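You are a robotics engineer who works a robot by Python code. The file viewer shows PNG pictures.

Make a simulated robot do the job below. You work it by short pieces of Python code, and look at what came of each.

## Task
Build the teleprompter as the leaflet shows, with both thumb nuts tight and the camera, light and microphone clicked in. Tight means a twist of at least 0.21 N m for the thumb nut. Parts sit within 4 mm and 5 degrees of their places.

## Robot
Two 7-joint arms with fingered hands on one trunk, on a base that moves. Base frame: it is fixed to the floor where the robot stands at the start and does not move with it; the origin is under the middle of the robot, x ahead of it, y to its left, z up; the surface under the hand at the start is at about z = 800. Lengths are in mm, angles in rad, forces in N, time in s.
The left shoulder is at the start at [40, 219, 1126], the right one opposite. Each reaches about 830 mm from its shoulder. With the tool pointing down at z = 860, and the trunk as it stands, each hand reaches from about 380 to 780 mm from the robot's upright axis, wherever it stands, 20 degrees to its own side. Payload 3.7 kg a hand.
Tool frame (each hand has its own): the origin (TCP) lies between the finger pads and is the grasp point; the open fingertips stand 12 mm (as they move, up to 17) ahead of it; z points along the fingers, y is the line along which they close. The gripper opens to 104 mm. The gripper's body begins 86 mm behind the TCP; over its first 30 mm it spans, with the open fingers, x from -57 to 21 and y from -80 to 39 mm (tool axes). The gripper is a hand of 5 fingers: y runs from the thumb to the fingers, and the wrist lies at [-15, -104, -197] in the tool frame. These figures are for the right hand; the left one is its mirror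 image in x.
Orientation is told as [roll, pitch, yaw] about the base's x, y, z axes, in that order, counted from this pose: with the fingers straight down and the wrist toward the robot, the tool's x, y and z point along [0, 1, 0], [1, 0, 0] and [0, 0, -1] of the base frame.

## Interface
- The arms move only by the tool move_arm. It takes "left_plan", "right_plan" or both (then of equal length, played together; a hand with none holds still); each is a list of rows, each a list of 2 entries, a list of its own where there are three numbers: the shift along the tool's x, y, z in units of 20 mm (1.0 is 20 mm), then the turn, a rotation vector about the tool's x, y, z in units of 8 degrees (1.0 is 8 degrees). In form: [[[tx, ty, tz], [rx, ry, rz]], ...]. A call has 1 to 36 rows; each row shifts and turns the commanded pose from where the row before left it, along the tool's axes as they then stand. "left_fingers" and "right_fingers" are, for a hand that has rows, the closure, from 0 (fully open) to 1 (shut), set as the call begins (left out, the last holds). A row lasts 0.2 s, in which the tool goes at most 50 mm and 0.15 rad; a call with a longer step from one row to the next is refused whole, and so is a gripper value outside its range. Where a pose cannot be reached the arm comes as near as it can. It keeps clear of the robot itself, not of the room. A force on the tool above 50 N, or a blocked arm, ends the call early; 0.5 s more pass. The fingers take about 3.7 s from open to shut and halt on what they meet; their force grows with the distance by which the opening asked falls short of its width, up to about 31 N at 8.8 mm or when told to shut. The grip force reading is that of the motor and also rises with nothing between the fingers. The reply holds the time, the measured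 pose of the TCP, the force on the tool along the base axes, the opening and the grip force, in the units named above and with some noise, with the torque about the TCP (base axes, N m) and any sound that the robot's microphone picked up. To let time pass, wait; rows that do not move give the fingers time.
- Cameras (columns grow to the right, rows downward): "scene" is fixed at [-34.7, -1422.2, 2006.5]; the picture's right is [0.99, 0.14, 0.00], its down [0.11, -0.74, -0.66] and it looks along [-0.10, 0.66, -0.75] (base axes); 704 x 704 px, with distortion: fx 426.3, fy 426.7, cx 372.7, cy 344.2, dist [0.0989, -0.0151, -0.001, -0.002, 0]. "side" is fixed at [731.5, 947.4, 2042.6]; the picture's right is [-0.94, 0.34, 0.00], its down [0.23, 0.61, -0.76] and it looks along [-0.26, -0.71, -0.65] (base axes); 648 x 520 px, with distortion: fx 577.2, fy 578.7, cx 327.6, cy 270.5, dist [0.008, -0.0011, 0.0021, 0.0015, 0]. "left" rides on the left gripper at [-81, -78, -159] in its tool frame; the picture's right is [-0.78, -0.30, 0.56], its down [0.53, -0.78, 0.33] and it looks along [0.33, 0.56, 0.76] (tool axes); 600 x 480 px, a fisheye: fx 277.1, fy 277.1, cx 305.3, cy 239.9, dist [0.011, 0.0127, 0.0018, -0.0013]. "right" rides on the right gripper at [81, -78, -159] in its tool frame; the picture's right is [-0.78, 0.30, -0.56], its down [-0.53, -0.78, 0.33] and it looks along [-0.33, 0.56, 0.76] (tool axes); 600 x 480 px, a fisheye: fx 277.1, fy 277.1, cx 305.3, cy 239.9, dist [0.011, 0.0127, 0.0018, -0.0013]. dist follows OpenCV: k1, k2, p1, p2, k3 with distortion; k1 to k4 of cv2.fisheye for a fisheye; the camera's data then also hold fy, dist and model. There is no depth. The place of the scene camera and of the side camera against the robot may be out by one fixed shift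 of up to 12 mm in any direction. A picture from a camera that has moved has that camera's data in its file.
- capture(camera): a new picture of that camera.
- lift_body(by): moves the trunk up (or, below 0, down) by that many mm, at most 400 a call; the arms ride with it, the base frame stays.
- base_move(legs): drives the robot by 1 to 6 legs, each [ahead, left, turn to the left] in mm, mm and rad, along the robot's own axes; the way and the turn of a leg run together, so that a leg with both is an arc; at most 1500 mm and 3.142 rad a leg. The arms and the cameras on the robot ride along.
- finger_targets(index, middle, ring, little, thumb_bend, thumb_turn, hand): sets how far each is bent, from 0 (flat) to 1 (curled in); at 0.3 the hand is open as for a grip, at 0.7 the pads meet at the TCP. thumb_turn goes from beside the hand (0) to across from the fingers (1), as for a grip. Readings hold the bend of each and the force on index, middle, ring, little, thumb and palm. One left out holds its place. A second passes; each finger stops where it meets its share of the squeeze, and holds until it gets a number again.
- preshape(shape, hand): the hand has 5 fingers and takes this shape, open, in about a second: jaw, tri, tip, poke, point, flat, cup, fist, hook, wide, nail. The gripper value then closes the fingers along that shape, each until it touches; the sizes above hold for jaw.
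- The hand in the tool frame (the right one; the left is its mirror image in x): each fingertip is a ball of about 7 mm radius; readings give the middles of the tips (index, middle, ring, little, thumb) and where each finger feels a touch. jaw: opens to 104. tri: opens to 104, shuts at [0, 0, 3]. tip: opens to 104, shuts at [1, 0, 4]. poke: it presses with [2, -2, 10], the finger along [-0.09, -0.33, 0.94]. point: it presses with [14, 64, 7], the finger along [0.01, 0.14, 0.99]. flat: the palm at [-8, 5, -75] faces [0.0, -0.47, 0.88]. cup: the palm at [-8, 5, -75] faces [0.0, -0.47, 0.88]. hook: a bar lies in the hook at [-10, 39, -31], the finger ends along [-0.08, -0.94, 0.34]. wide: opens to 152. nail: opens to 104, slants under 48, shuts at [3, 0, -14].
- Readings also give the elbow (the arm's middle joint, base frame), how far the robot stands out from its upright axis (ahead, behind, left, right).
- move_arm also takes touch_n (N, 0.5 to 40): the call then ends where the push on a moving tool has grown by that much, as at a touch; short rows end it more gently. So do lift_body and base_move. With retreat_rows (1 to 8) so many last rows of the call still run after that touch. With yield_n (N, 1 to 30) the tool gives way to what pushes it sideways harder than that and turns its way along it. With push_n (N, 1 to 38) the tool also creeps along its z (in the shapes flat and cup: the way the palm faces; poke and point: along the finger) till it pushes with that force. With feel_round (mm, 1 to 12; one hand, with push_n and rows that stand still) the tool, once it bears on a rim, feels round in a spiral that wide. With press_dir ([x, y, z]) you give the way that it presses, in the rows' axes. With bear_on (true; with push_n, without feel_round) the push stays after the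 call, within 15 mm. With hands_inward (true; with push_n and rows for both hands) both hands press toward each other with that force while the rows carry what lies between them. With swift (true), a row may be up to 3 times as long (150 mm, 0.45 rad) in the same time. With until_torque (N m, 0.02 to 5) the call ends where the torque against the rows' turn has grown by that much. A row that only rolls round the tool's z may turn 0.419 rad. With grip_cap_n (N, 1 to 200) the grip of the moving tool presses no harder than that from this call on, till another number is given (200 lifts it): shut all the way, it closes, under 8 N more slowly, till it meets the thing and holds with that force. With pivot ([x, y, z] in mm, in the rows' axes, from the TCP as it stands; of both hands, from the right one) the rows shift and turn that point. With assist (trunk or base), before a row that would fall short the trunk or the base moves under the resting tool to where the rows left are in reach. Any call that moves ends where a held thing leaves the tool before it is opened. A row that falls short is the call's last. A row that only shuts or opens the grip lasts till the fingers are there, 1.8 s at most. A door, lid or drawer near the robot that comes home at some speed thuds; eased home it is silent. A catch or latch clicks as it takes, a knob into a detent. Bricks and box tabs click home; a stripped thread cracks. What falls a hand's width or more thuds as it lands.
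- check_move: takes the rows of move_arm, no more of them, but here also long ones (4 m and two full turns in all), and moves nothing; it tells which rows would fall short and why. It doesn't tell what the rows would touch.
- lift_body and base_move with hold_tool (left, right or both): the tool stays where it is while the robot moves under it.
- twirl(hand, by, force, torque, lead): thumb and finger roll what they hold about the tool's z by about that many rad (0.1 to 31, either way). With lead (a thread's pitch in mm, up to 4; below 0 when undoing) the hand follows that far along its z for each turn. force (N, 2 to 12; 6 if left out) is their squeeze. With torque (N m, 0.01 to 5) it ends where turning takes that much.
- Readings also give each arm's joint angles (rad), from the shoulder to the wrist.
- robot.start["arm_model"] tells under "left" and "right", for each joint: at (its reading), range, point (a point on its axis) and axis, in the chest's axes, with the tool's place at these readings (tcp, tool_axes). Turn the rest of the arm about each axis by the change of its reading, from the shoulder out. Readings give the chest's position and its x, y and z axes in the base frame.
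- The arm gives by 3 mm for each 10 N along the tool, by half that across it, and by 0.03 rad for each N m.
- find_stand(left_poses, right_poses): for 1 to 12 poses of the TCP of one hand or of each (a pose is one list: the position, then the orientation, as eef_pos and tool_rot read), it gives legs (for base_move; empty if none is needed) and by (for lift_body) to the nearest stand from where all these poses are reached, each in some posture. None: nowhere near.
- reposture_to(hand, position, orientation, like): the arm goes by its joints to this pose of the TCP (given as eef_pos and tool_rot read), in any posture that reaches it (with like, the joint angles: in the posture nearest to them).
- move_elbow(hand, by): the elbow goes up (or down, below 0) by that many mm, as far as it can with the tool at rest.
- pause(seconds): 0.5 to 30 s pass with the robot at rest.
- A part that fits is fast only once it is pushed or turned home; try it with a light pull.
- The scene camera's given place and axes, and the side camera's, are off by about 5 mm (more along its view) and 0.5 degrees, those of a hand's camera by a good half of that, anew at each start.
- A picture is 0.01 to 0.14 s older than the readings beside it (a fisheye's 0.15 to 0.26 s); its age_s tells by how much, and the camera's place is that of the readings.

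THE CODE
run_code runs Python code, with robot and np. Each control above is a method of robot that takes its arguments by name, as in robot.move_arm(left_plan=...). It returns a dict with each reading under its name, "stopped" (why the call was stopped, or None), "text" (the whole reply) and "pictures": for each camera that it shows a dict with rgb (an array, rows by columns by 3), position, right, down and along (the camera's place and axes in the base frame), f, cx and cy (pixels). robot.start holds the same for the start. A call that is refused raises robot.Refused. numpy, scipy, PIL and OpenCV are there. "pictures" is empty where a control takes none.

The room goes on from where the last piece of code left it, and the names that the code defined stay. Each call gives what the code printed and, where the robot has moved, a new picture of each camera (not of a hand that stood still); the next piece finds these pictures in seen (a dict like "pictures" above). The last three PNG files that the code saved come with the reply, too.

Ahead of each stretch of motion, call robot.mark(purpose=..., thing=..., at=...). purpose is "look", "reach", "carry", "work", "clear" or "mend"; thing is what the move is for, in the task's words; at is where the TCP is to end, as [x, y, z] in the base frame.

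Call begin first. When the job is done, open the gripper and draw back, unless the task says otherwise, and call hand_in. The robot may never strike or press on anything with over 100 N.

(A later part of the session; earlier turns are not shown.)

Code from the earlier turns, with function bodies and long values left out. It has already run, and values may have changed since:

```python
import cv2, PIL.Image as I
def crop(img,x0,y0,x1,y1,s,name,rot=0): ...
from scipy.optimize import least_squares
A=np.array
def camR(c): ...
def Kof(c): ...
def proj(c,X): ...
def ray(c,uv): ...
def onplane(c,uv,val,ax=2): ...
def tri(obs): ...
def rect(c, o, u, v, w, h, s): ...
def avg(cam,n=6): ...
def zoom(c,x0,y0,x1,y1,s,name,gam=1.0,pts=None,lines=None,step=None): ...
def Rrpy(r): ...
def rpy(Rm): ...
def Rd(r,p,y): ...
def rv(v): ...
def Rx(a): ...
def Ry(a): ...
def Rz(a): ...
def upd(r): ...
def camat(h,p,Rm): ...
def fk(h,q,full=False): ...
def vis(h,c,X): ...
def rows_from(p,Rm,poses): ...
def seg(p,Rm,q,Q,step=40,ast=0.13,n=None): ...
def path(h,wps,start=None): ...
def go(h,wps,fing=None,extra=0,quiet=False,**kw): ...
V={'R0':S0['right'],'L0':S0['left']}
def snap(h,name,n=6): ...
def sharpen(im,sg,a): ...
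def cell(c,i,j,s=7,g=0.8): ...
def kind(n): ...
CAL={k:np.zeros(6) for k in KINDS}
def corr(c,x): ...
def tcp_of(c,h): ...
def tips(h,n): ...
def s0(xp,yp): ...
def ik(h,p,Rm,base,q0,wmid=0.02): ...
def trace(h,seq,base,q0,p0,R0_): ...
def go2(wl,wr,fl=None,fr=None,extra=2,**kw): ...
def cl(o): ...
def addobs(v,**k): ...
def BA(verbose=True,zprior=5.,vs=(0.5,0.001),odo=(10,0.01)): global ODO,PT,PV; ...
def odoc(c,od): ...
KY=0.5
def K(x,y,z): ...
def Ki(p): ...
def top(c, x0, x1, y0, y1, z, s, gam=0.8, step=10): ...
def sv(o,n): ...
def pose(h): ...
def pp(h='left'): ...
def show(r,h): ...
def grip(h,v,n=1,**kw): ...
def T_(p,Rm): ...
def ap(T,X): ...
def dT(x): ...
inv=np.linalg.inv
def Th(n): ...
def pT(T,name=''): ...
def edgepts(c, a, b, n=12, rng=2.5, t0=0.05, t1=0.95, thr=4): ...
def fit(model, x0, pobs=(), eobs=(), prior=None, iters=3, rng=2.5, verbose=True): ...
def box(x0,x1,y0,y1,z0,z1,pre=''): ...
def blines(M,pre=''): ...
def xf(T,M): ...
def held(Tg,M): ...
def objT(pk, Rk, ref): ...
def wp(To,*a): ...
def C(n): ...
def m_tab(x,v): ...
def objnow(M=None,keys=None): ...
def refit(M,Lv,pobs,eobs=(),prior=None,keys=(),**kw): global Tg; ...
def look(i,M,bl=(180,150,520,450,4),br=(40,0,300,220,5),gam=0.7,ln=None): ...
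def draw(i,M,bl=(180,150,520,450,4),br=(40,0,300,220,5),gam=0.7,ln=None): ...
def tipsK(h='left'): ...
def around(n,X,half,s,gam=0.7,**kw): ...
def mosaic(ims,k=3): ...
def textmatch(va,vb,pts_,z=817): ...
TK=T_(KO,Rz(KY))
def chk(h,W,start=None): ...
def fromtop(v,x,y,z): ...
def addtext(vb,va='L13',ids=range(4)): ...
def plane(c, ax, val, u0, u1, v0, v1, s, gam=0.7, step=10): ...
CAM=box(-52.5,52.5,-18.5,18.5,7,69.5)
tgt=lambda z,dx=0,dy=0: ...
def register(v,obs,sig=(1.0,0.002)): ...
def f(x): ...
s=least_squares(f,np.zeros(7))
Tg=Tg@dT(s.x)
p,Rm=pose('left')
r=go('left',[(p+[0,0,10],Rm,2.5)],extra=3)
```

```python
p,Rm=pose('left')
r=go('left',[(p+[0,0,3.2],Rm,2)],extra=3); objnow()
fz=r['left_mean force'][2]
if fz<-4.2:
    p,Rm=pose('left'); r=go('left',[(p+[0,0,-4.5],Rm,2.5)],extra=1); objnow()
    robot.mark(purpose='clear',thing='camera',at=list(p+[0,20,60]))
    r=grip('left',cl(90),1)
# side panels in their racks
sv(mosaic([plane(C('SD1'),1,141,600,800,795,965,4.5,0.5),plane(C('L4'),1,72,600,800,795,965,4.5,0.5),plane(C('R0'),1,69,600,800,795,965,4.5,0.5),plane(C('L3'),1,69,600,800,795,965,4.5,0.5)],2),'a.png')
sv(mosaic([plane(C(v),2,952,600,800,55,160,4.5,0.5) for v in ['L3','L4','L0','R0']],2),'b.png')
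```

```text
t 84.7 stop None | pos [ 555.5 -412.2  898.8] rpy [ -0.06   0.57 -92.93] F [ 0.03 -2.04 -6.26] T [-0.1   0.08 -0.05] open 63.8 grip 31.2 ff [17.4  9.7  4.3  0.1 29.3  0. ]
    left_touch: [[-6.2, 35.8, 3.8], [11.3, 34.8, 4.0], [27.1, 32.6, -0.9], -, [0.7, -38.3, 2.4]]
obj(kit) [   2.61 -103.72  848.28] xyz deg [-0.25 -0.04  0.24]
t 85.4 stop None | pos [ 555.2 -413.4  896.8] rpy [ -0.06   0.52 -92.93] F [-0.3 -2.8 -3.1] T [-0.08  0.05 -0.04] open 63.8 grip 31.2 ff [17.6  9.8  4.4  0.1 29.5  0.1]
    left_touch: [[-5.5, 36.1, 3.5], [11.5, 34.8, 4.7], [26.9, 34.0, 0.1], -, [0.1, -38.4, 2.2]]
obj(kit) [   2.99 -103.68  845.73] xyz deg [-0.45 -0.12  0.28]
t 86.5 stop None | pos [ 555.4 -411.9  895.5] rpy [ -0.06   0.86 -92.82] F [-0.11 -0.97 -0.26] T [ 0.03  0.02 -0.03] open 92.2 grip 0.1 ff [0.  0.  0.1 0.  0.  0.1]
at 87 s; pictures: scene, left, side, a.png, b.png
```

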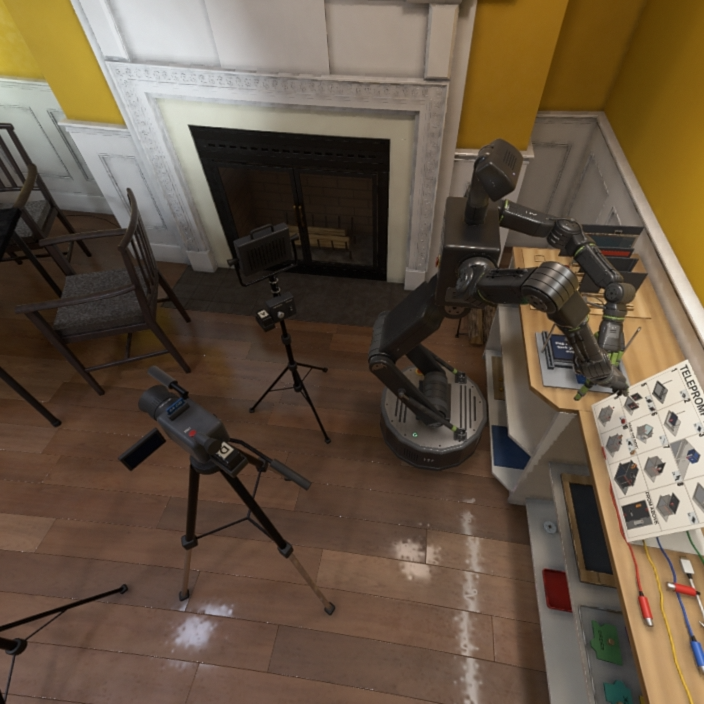

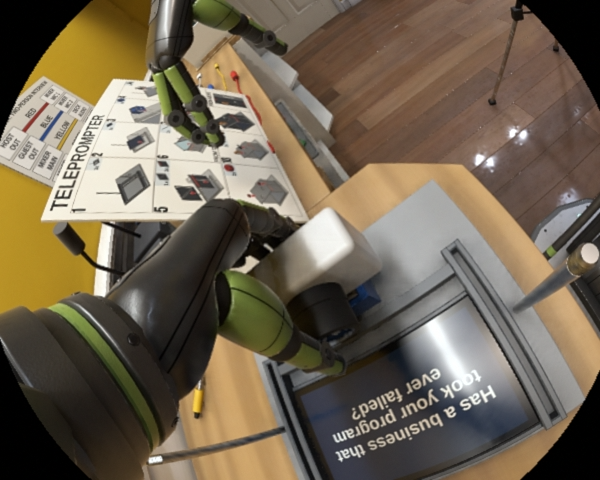

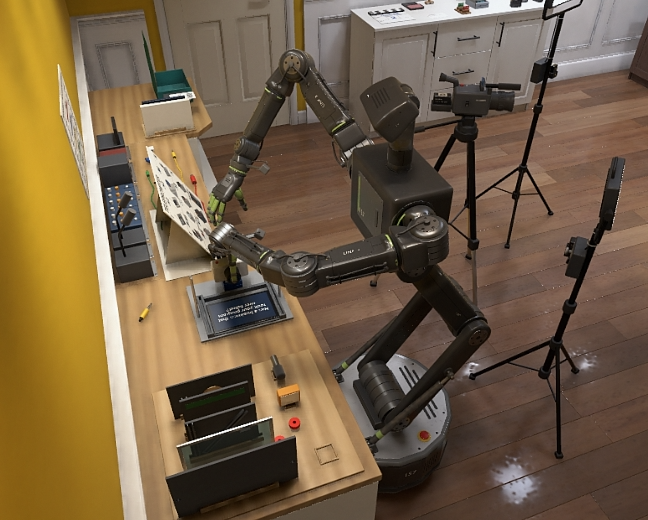

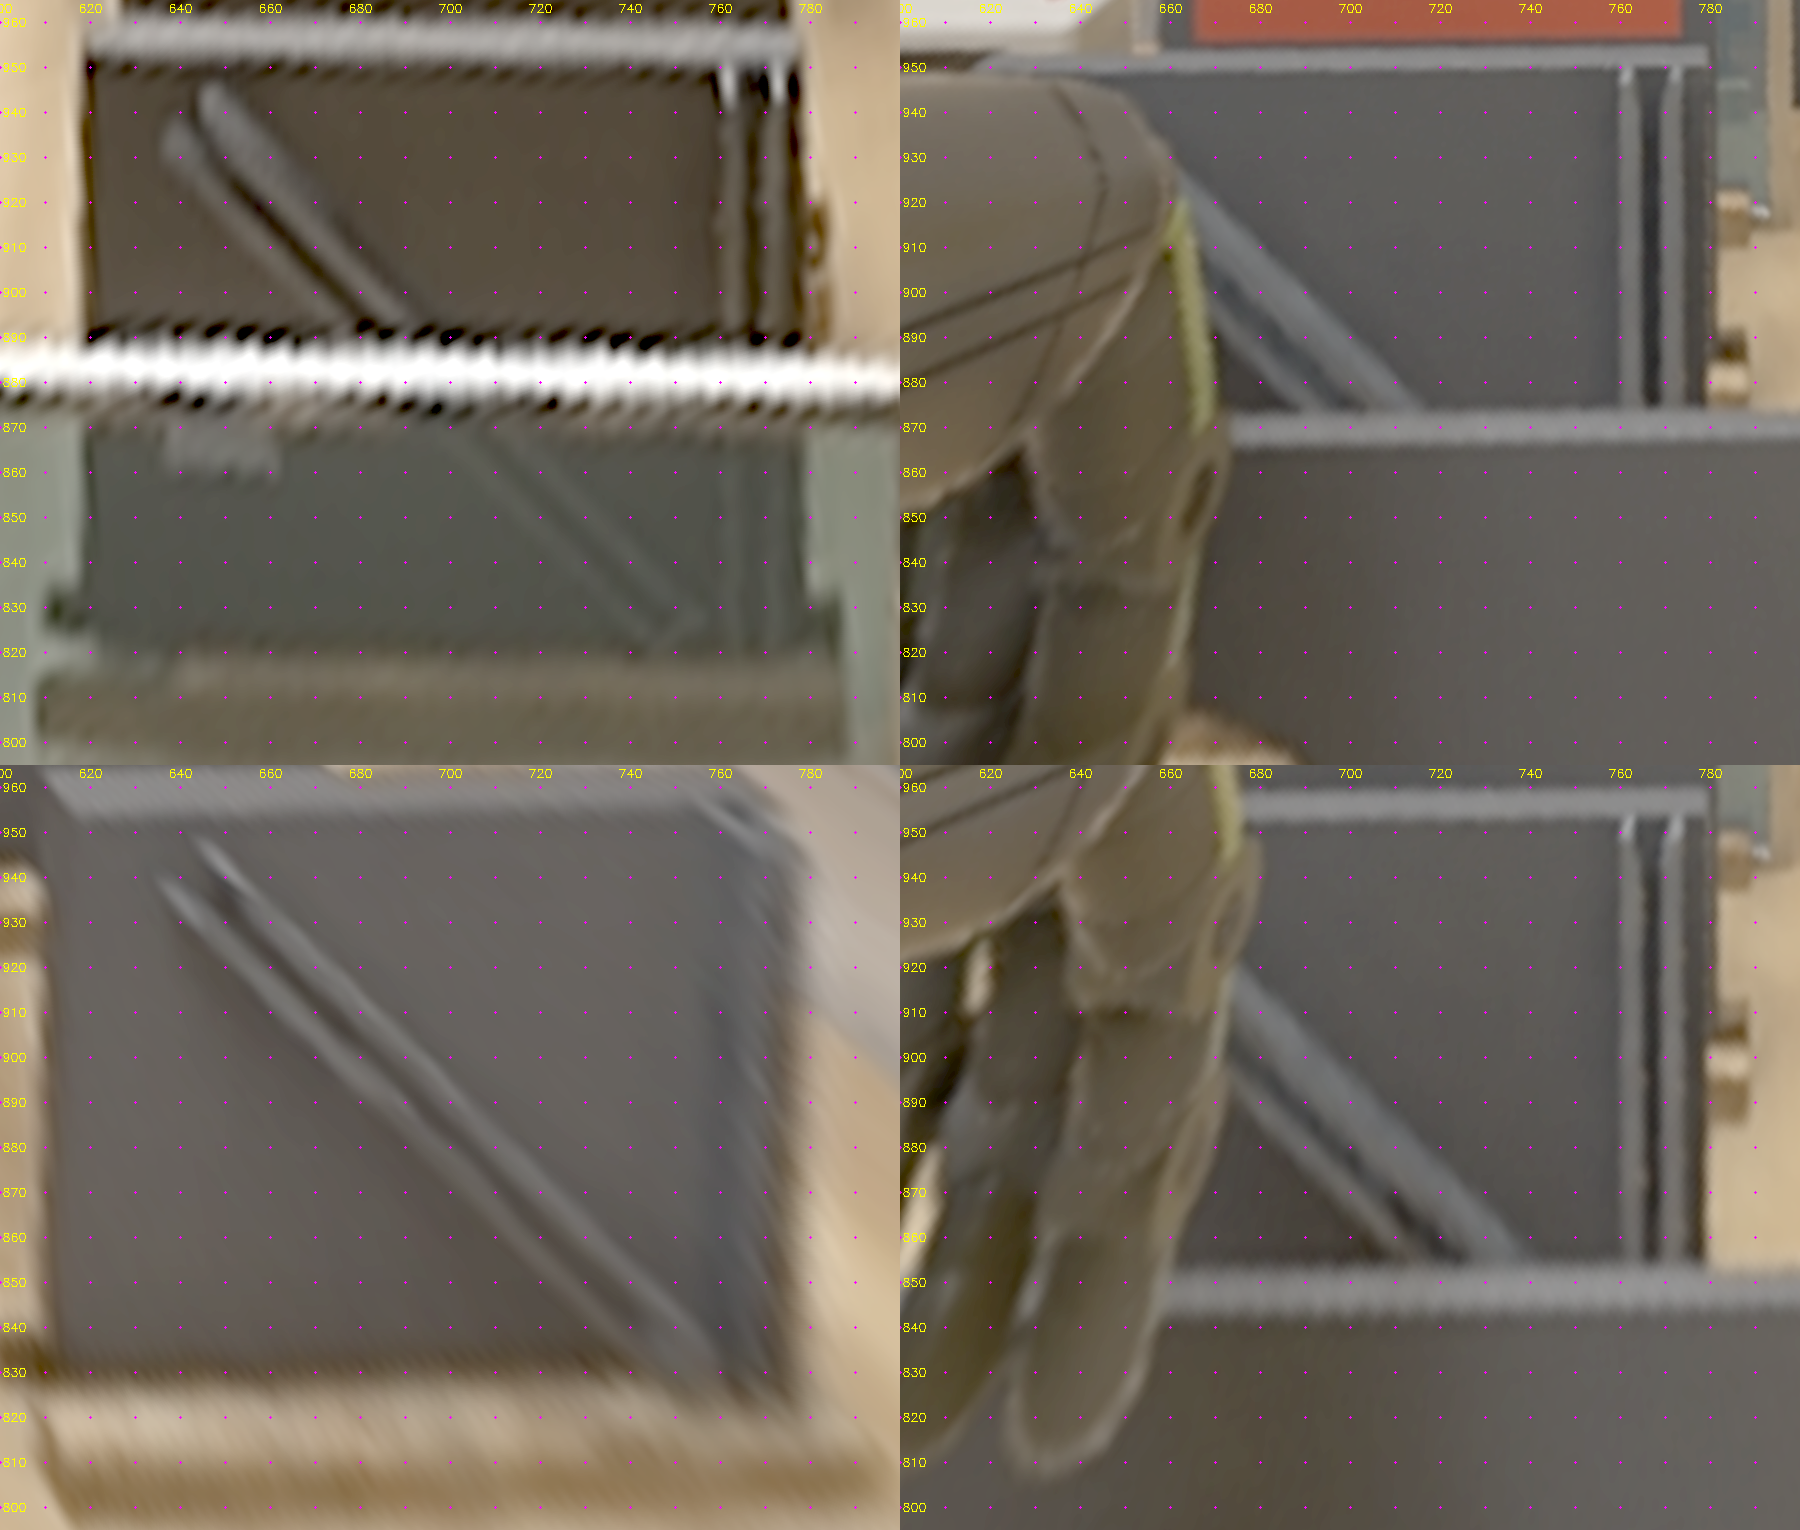

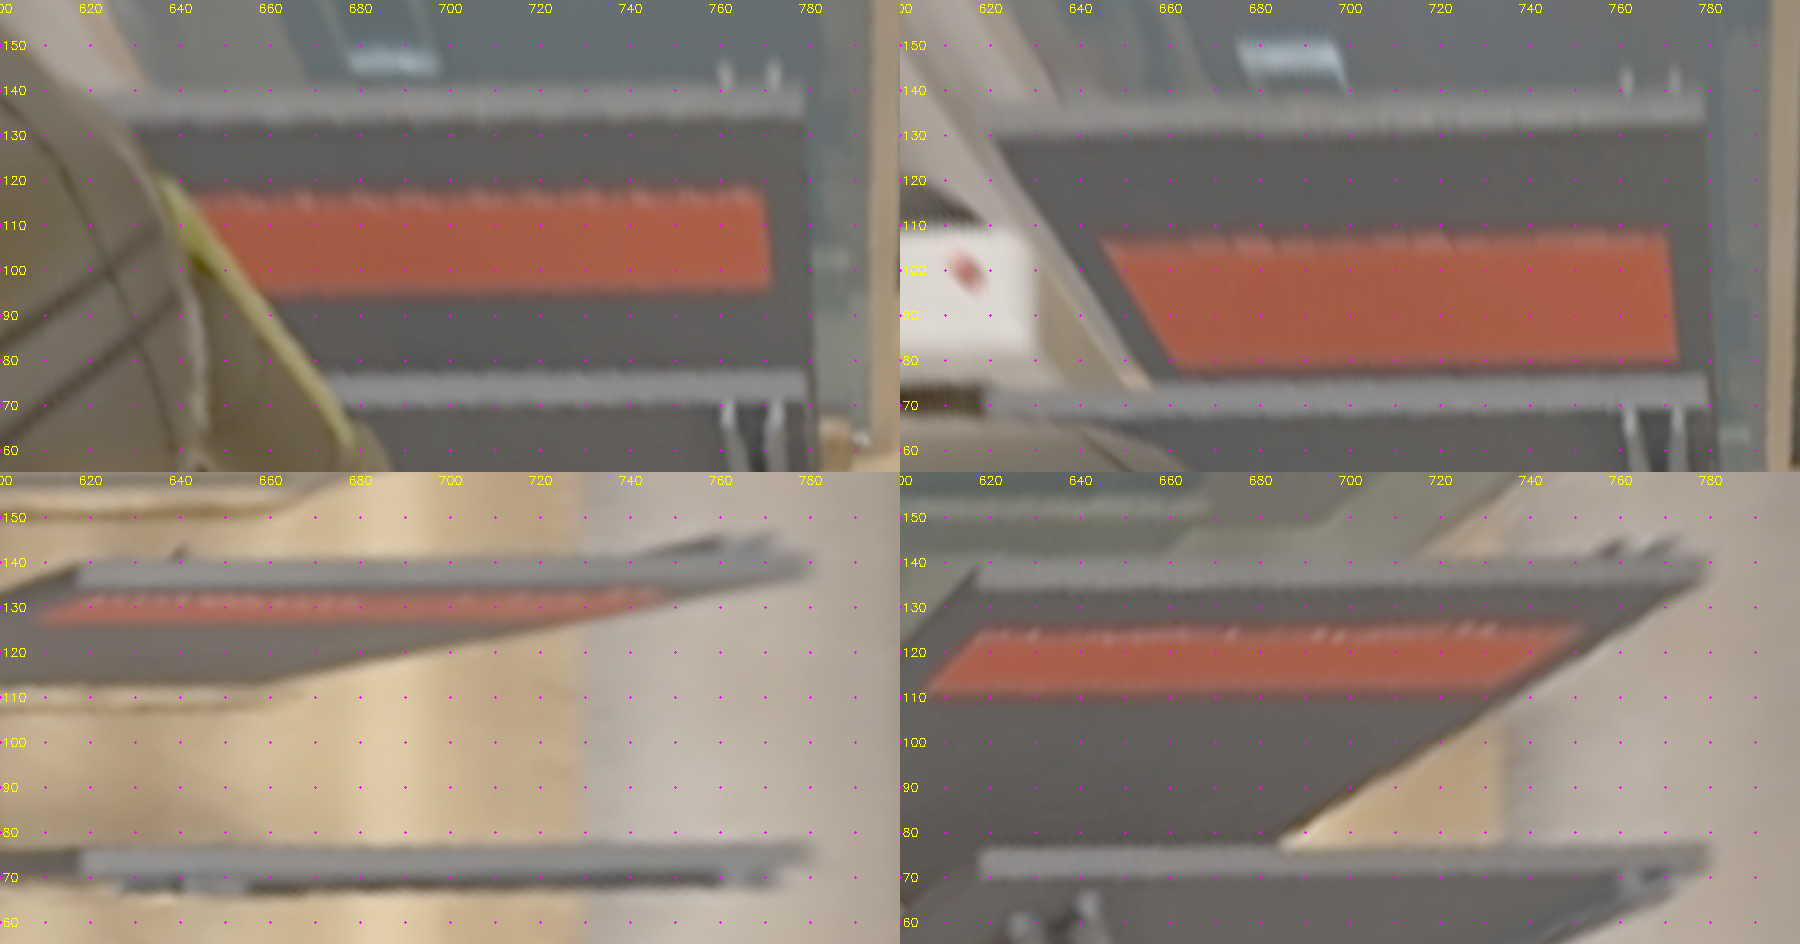

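```python
p,Rm=pose('left'); Q=Rd(0,0,84); pg=A([682.5,74,932.5])
r=go('left',[(p+[0,3,50],Rm,25)])
robot.mark(purpose='reach',thing='green side panel',at=list(pg))
W=[([590,-200,1005],Rd(0,0,-5),45,0.145),(pg+[0,0,62],Q,45,0.145),(pg,Q,20)]
r=go('left',W[:2],fing=cl(34),extra=3); pp(); snap('left','L24'); snap('right','R24')
SIDE=box(-81,81,-3,3,-143.5,0)
Ts0=T_([698.5,74,951.5],Rz(0.5))
zoom(C('L24'),200,100,500,400,4,'a.png',0.6,lines=blines(xf(Ts0,SIDE)))
zoom(C('R24'),130,70,290,230,6,'b.png',0.6,pts=A([PT[k] for k in ('ka','kb','kd')]));
```

```text
t 87.6 stop None | pos [ 554.2 -408.7  945.8] rpy [ -0.06   0.86 -92.82] F [-0.1  0.1  0.8] T [ 0.    0.01 -0.01] open 90.5 grip 0.1 ff [0.1 0.  0.  0.  0.1 0. ]
t 93.3 stop None | pos [683.8  72.2 992.7] rpy [ 0.23 -0.06 83.82] F [ 0.1   0.11 -0.08] T [ 0.    0.01 -0.02] open 33.4 grip 0.1 ff [0. 0. 0. 0. 0. 0.]
left cam-pose [683.    72.99 992.44] [ 0.18 -0.13 83.89] kit [132.27 397.85 992.44] q [ 1.76  0.48 -1.92  1.18  1.28 -1.74  2.11]
at 93 s; pictures: scene, left, side, a.png, b.png
```

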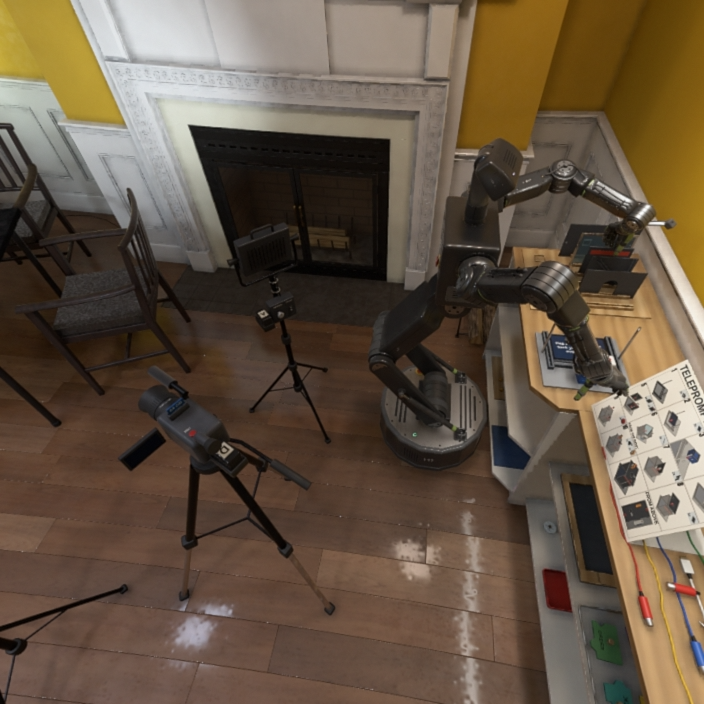

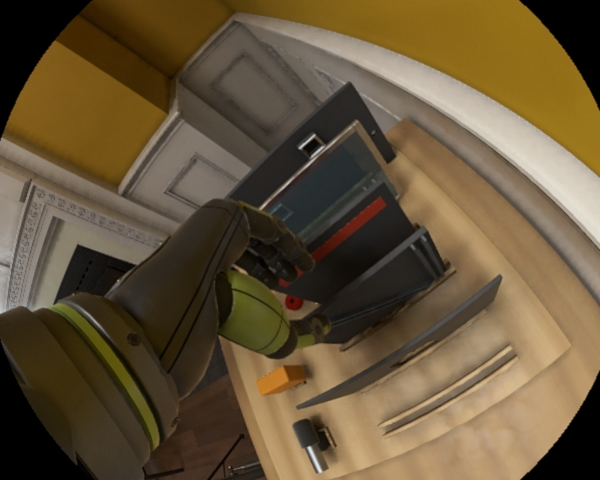

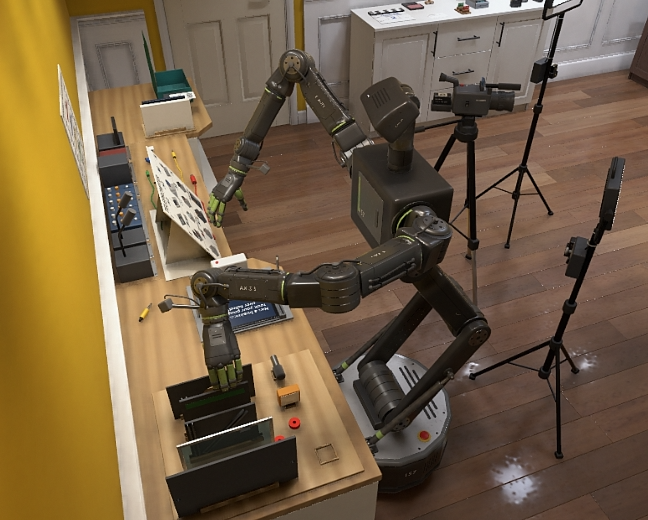

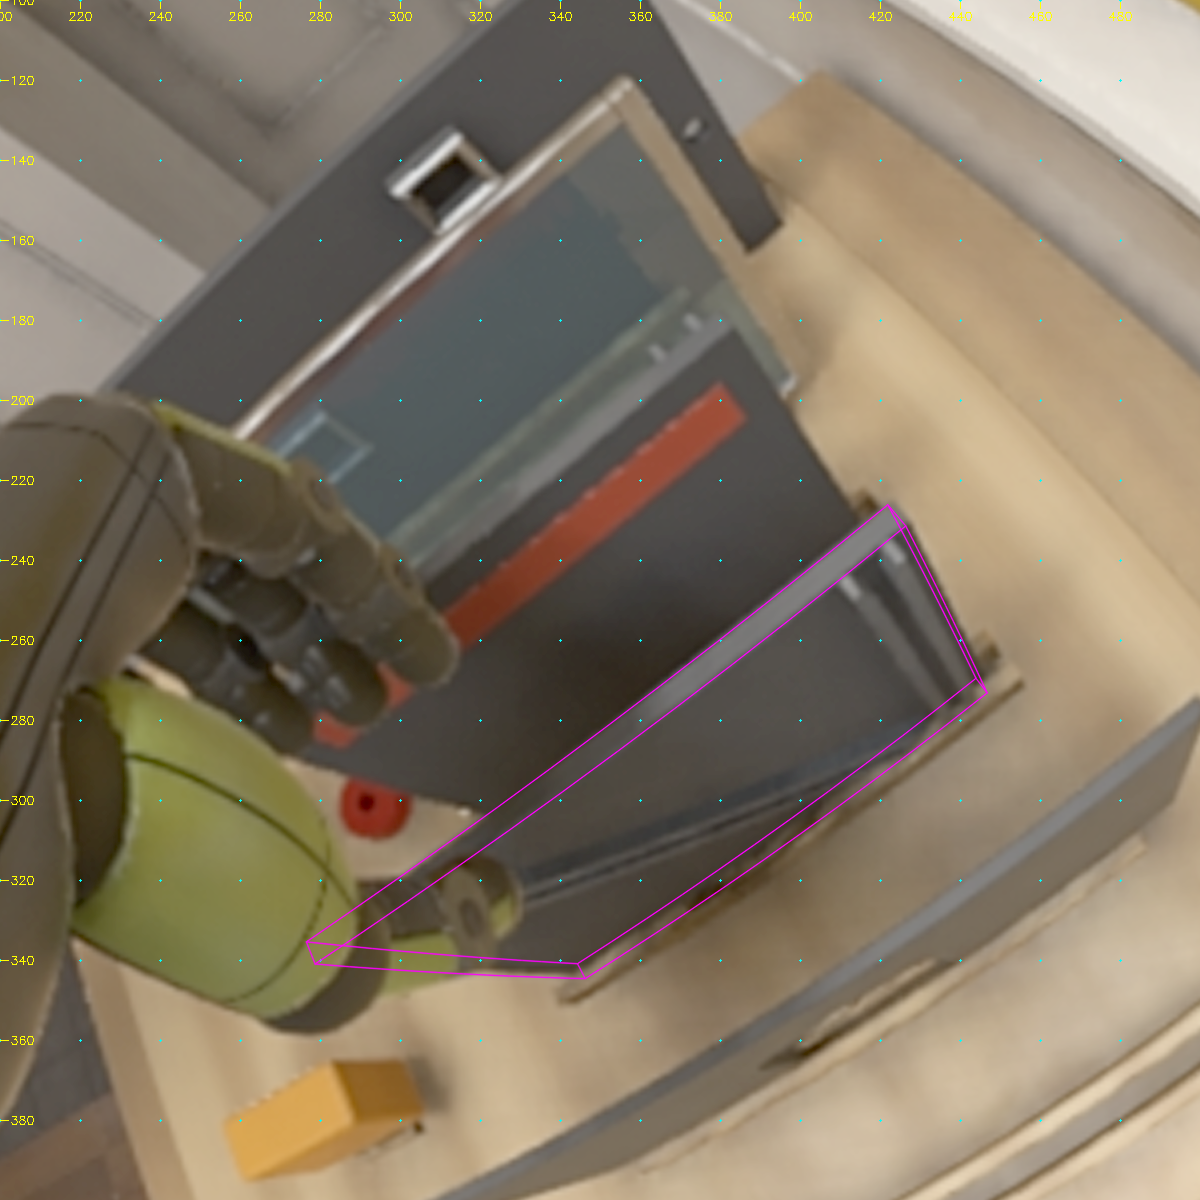

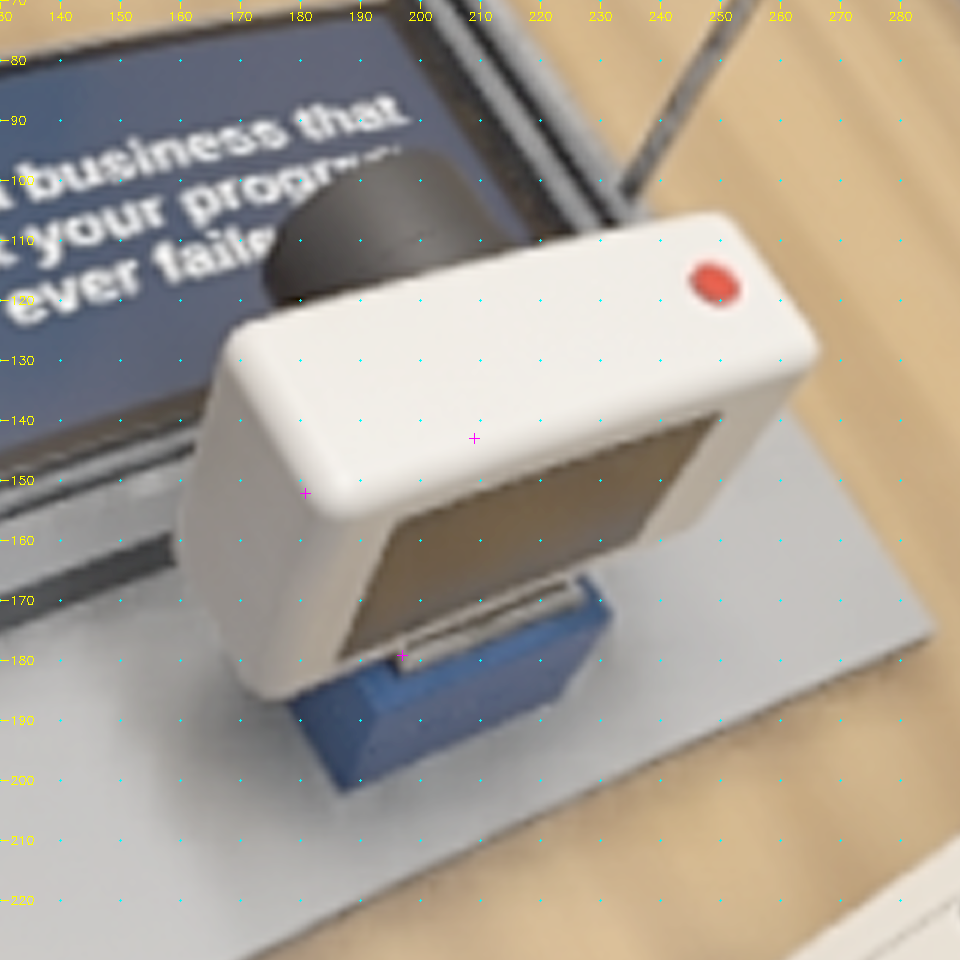

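```python
r=go('left',W[2:],extra=1); pp()
r=grip('left',1.0,2); print(r['left_fingertips']); p,Rm=pp()
Tg=inv(T_(p,Rm))@Ts0; ref=[0,0,-143.5]
tgt=lambda x,y,z,yaw=0: objT([x,y,z],Rz(-90+yaw),ref)
robot.mark(purpose='carry',thing='green side panel',at=list(wp(tgt(110,9.8,810))[0]))
W=[(p+[0,0,16],Rm,8),(p+[0,0,140],Rm,40),wp(tgt(80,270,945,55),45,0.14),wp(tgt(90,125,890,0),45,0.14),wp(tgt(100,20,850),35),wp(tgt(110,9.8,835),10)]
r=go('left',W,extra=3); print(r['left_fingertips']); objnow(SIDE,['---','+--'])
SL=lambda s: blines(xf(TK,box(s*109.3+1-3.9,s*109.3+1+3.9,-72.5,92,824.7,824.71)))
look(25,SIDE,bl=(220,150,500,410,5),br=(170,0,330,160,8),gam=0.55,ln=SL(1))
```

```text
t 94.3 stop None | pos [683.9  72.2 930.7] rpy [ 0.    0.11 84.11] F [ 0.4 -0.2 -0.3] T [0.04 0.   0.  ] open 33.4 grip 0.2 ff [0.  0.1 0.  0.1 0.  0. ]
left cam-pose [684.07  72.48 931.66] [ 0.01  0.11 84.12] kit [133.34 397.34 931.66] q [ 1.64  0.47 -1.93  1.15  1.22 -1.66  2.16]
t 96.5 stop None | pos [683.1  71.4 930.8] rpy [ 0.06  0.   84.22] F [0.05 0.09 0.38] T [ 0.03 -0.01 -0.02] open 0.0 grip 30.9 ff [17.1  6.6  5.1  0.  28.1  0. ]
    left_touch: [[-6.6, 2.9, 3.4], [9.8, 1.2, 3.1], [26.8, -0.9, 0.9], -, [0.0, -3.6, 2.2]]
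[[-6.8, 8.0, 4.2], [9.6, 5.2, 2.8], [27.4, 3.8, 1.5], [42.0, 4.7, -11.5], [-1.1, -8.3, 1.5]]
left cam-pose [682.53  72.87 931.17] [ 0.15  0.03 84.02] kit [131.81 397.73 931.17] q [ 1.64  0.47 -1.93  1.15  1.22 -1.66  2.16]
t 102.2 stop None | pos [ 665.7 -299.9  960.7] rpy [ 0.11 -0.11 -5.79] F [ 0.05  0.28 -1.56] T [ 0.02 -0.01  0.02] open 0.0 grip 30.9 ff [18.5  6.3  3.5  0.  28.   0. ]
    left_touch: [[-5.8, 4.9, 4.3], [11.3, 0.5, 2.9], [27.2, -3.3, 0.1], -, [1.2, -3.2, 3.2]]
[[-5.1, 9.1, 4.2], [12.0, 4.7, 4.5], [28.1, 1.6, 0.8], [42.0, 4.7, -11.5], [-0.2, -6.7, 2.0]]
obj(kit) [111.52  10.25 981.12] xyz deg [  0.25  -0.07 -89.81]
{'---': [108.9, 91.1, 837.5], '+--': [109.4, -70.9, 837.7]}
at 102 s; pictures: scene, left, side, a.png, b.png
```

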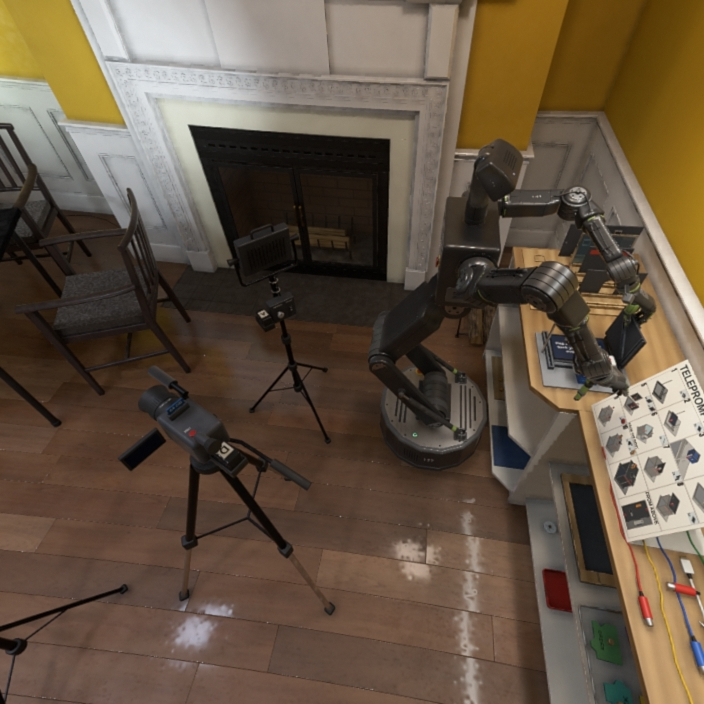

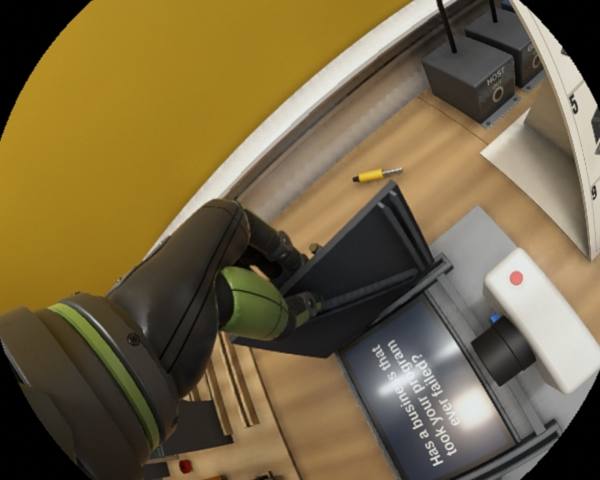

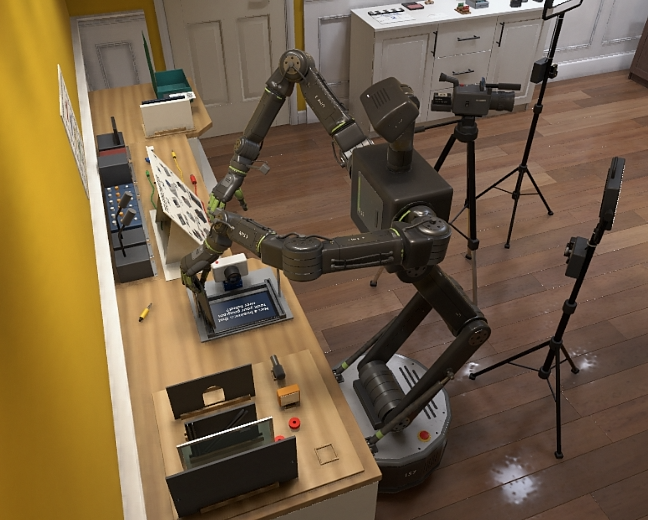

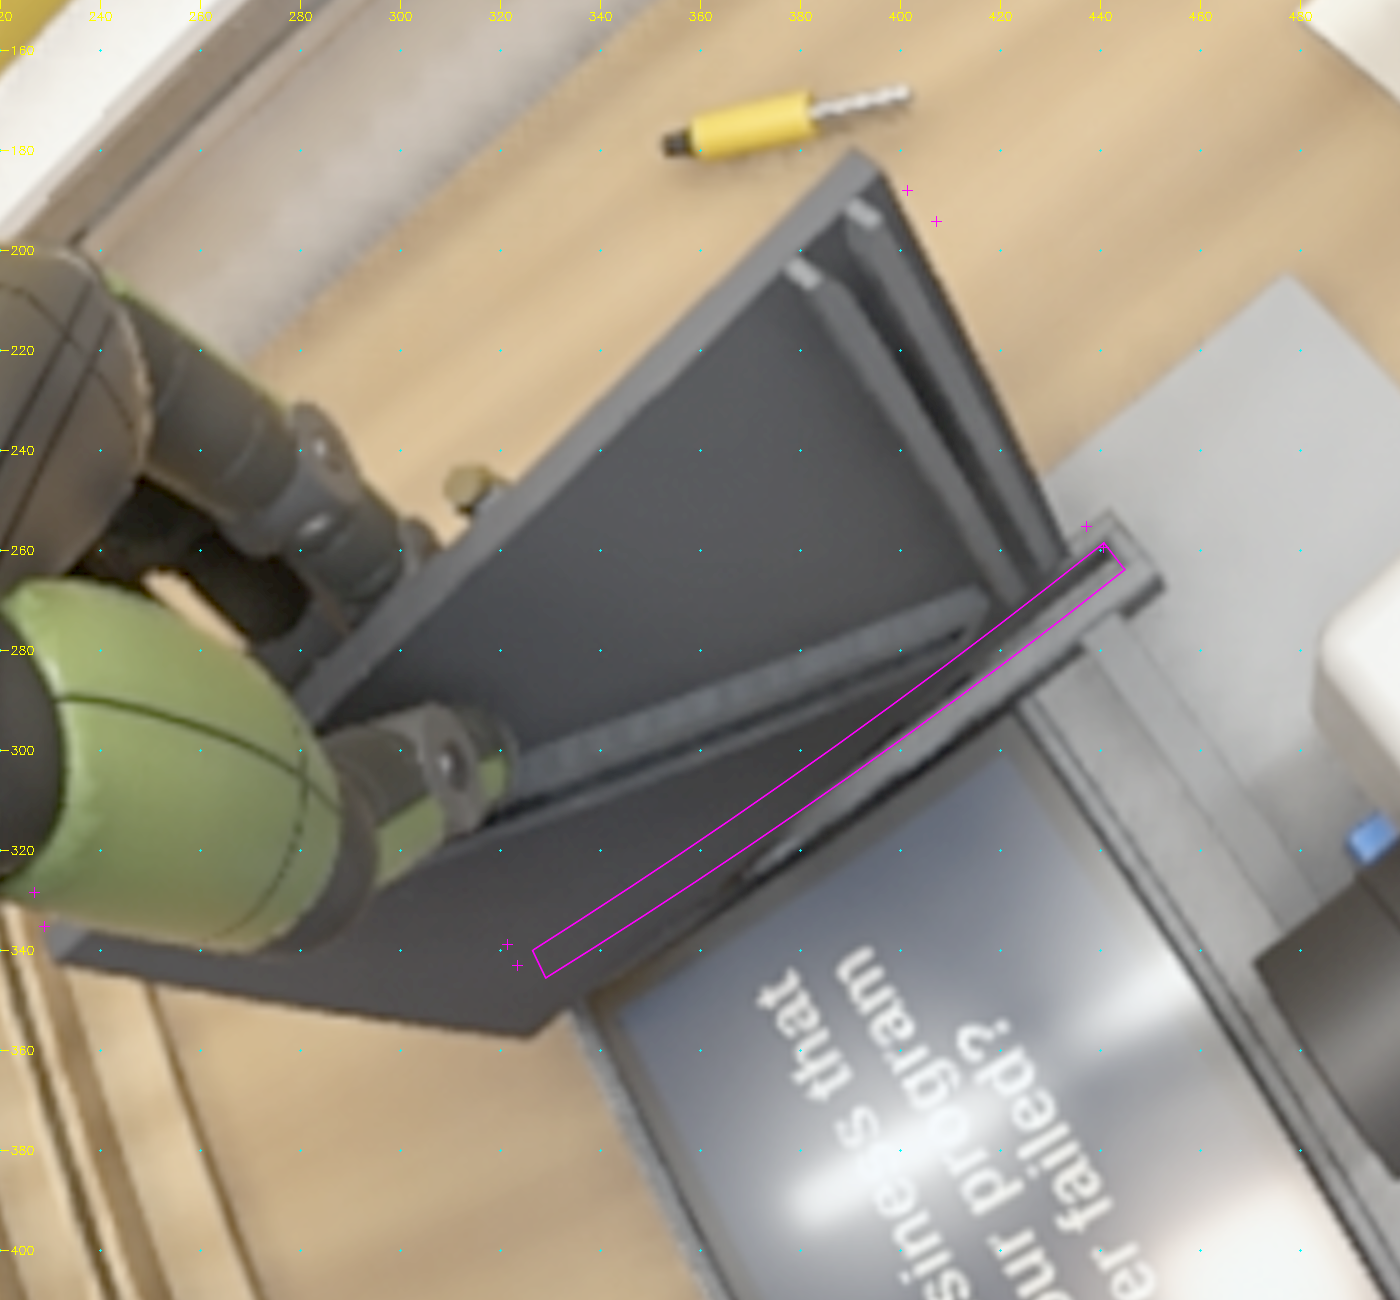

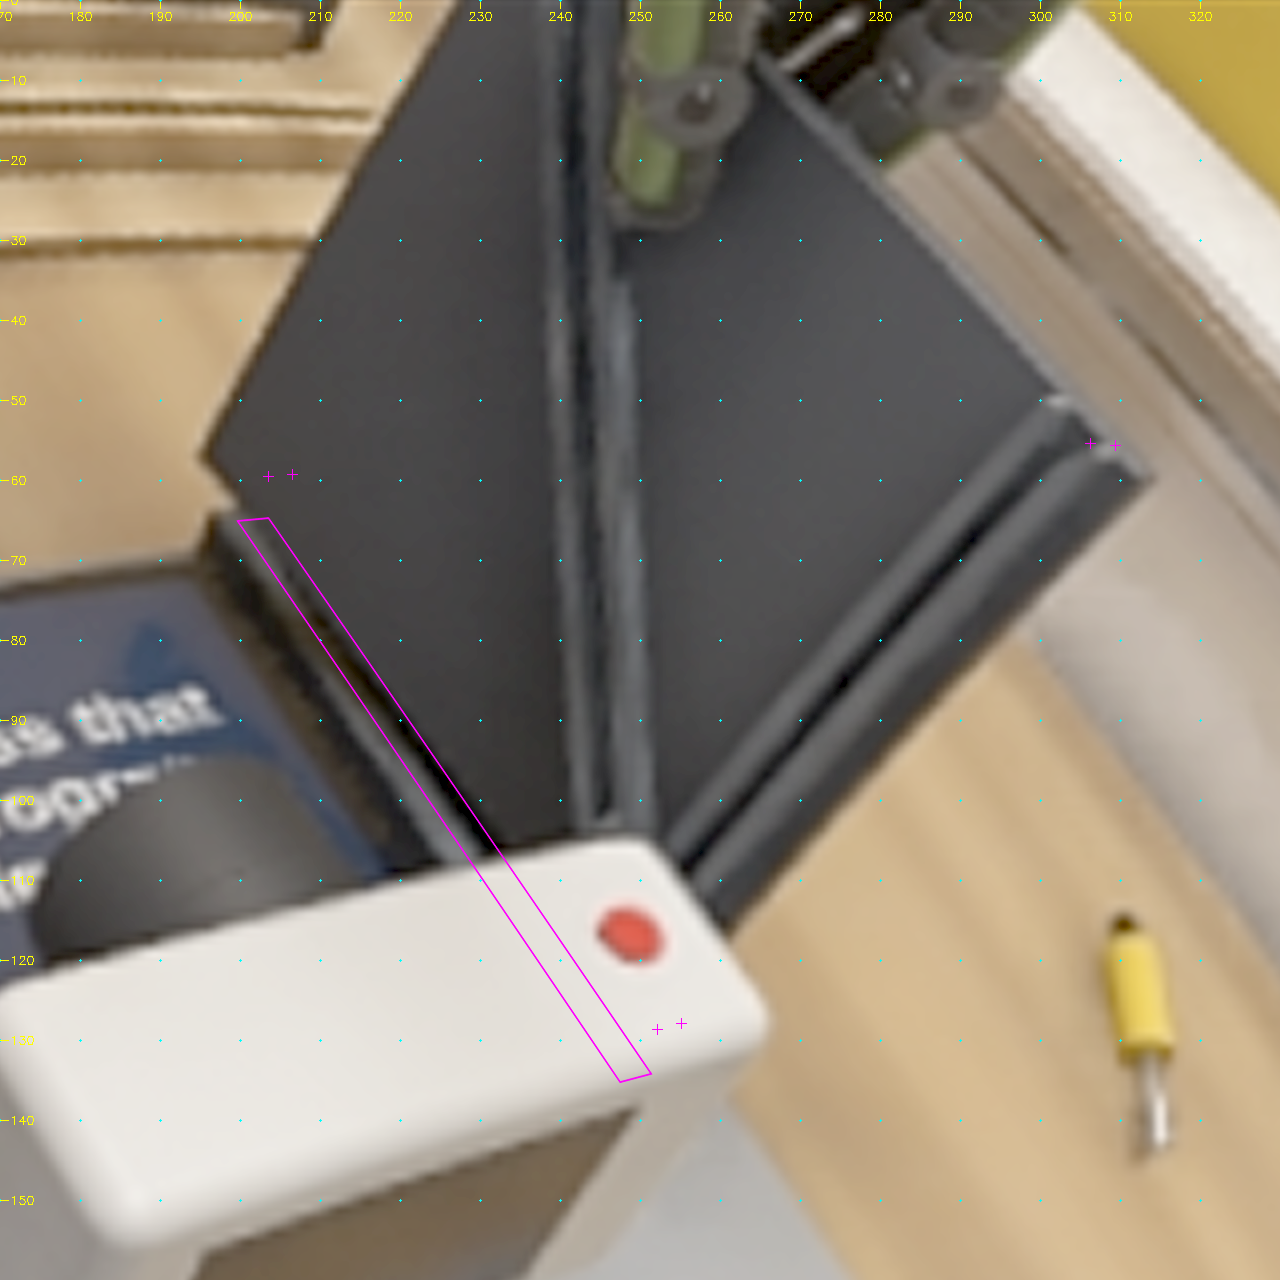

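```python
def subpix(m):
    _,mx,_,l=cv2.minMaxLoc(m); x,y=l; d=[0,0]
    if 0<x<m.shape[1]-1: d[0]=0.5*(m[y,x-1]-m[y,x+1])/(m[y,x-1]-2*m[y,x]+m[y,x+1])
    if 0<y<m.shape[0]-1: d[1]=0.5*(m[y-1,x]-m[y+1,x])/(m[y-1,x]-2*m[y,x]+m[y+1,x])
    return mx,x+d[0],y+d[1]
def regR(v,names=('pNR','pFR','pNL','tblA','tblB','lfBL','plugT','plugB','rodN','rodF','ic2','lfTL')):
    a=cv2.cvtColor(V['R4']['rgb'],cv2.COLOR_RGB2GRAY).astype(np.float32); b=cv2.cvtColor(V[v]['rgb'],cv2.COLOR_RGB2GRAY).astype(np.float32); ob=[]
    for n in names:
        u=proj(C('R4'),PT[n])[0]; x,y=int(round(u[0])),int(round(u[1]))
        mx,dx,dy=subpix(cv2.matchTemplate(b[y-11:y+12,x-11:x+12],a[y-7:y+8,x-7:x+8],cv2.TM_CCOEFF_NORMED))
        if mx>0.9: ob.append((n,u+[dx-4,dy-4]))
    register(v,ob,sig=(1.5,0.003))
def register(v,obs,sig=(1.0,0.002)):
    def f(x):
        c=corr(V[v],CAL[kind(v)]+x); return np.r_[np.concatenate([(proj(c,PT[n] if isinstance(n,str) else n)[0]-u)/0.3 for n,u in obs]),x[:3]/sig[0],x[3:]/sig[1]]
    s=least_squares(f,np.zeros(6),x_scale='jac',loss='soft_l1',f_scale=2); PV[v]=s.x; print('reg',v,len(obs),camR(V[v])@s.x[:3],np.degrees(camR(V[v])@s.x[3:]),'max res %.1f'%(abs(s.fun[:-6]).max()*0.3))
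def regL(v,extra=(),refv='L17',z=818.9):
    ob=list(extra)
    for x,y in [(-66,38),(64,38),(-35,14),(35,14),(0,38),(-30,40),(30,40),(0,14)]:
        g=lambda v,h: cv2.GaussianBlur(cv2.cvtColor(rect(C(v),K(x-h,y+h,z),Rz(KY)[:,0],-Rz(KY)[:,1],2*h,2*h,4),cv2.COLOR_RGB2GRAY),(0,0),2).astype(np.float32)
        hp=lambda a: a-cv2.GaussianBlur(a,(0,0),8)
        mx,dx,dy=subpix(cv2.matchTemplate(hp(g(v,17)),hp(g(refv,12)),cv2.TM_CCOEFF_NORMED))
        if mx>0.8: ob.append((K(x,y,z),proj(C(v),K(x+dx/4-5,y+5-dy/4,z))[0]))
    if ob: register(v,ob,sig=(1.5,0.002))
regR('R25'); regL('L25',[('cFb',(442,252)),('pFR',(477.7,204.5))])
refit(SIDE,'L25',[('L25','+++',(391,179.3)),('L25','+-+',(397.3,184.7)),('L25','---',(325.7,357.8)),('L25','--+',(231,342)),('R25','---',(194.7,57.3)),('R25','+++',(314.7,59.7))],
  eobs=[('L25','+++','-++',.05,.35),('L25','+-+','+--',.05,.8),('L25','--+','---',.05,.95),('R25','---','--+',.05,.6),('R25','+++','++-',.05,.6),('R25','+++','-++',.1,.4)],keys=['---','-+-','+--','++-'])
sv(mosaic([top(C(v),90,130,-85,105,824.7,6,0.8,5) for v in ['L7','L9','L10','L11','L12','L13']],6),'a.png')
sv(mosaic([top(C(v),-130,-90,-85,105,824.7,6,0.8,5) for v in ['L15','L17','L21','L2','R1','R4']],6),'b.png')
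```

```text
reg R25 11 [-1.1  -0.22  0.17] [ 0.08 -0.07 -0.  ] max res 0.5
reg L25 9 [-0.03  0.41  0.11] [ 0.03  0.02 -0.1 ] max res 0.1
pt res [0.8, 1.4, 0.9, 0.8, 1.4, 1.4]
edges ['L25:12 0.22/0.19', 'L25:12 -0.12/0.13', 'L25:12 0.06/0.24', 'R25:12 -0.01/0.05', 'R25:12 0.17/0.11', 'R25:12 -0.36/0.10']
sd [0.181, 0.197, 0.285, 0.003, 0.002, 0.002]
in hand [-15.82   6.82 -17.56] xyz deg [176.08  -3.   165.28]
kit [115.54   9.71 978.33] xyz deg [ -3.67   3.06 -81.55]
{'---': [90.5, 95.5, 839.8], '-+-': [96.4, 96.4, 839.5], '+--': [114.2, -64.5, 831.2], '++-': [120.2, -63.6, 830.8]}
at 102 s; pictures: a.png, b.png
```

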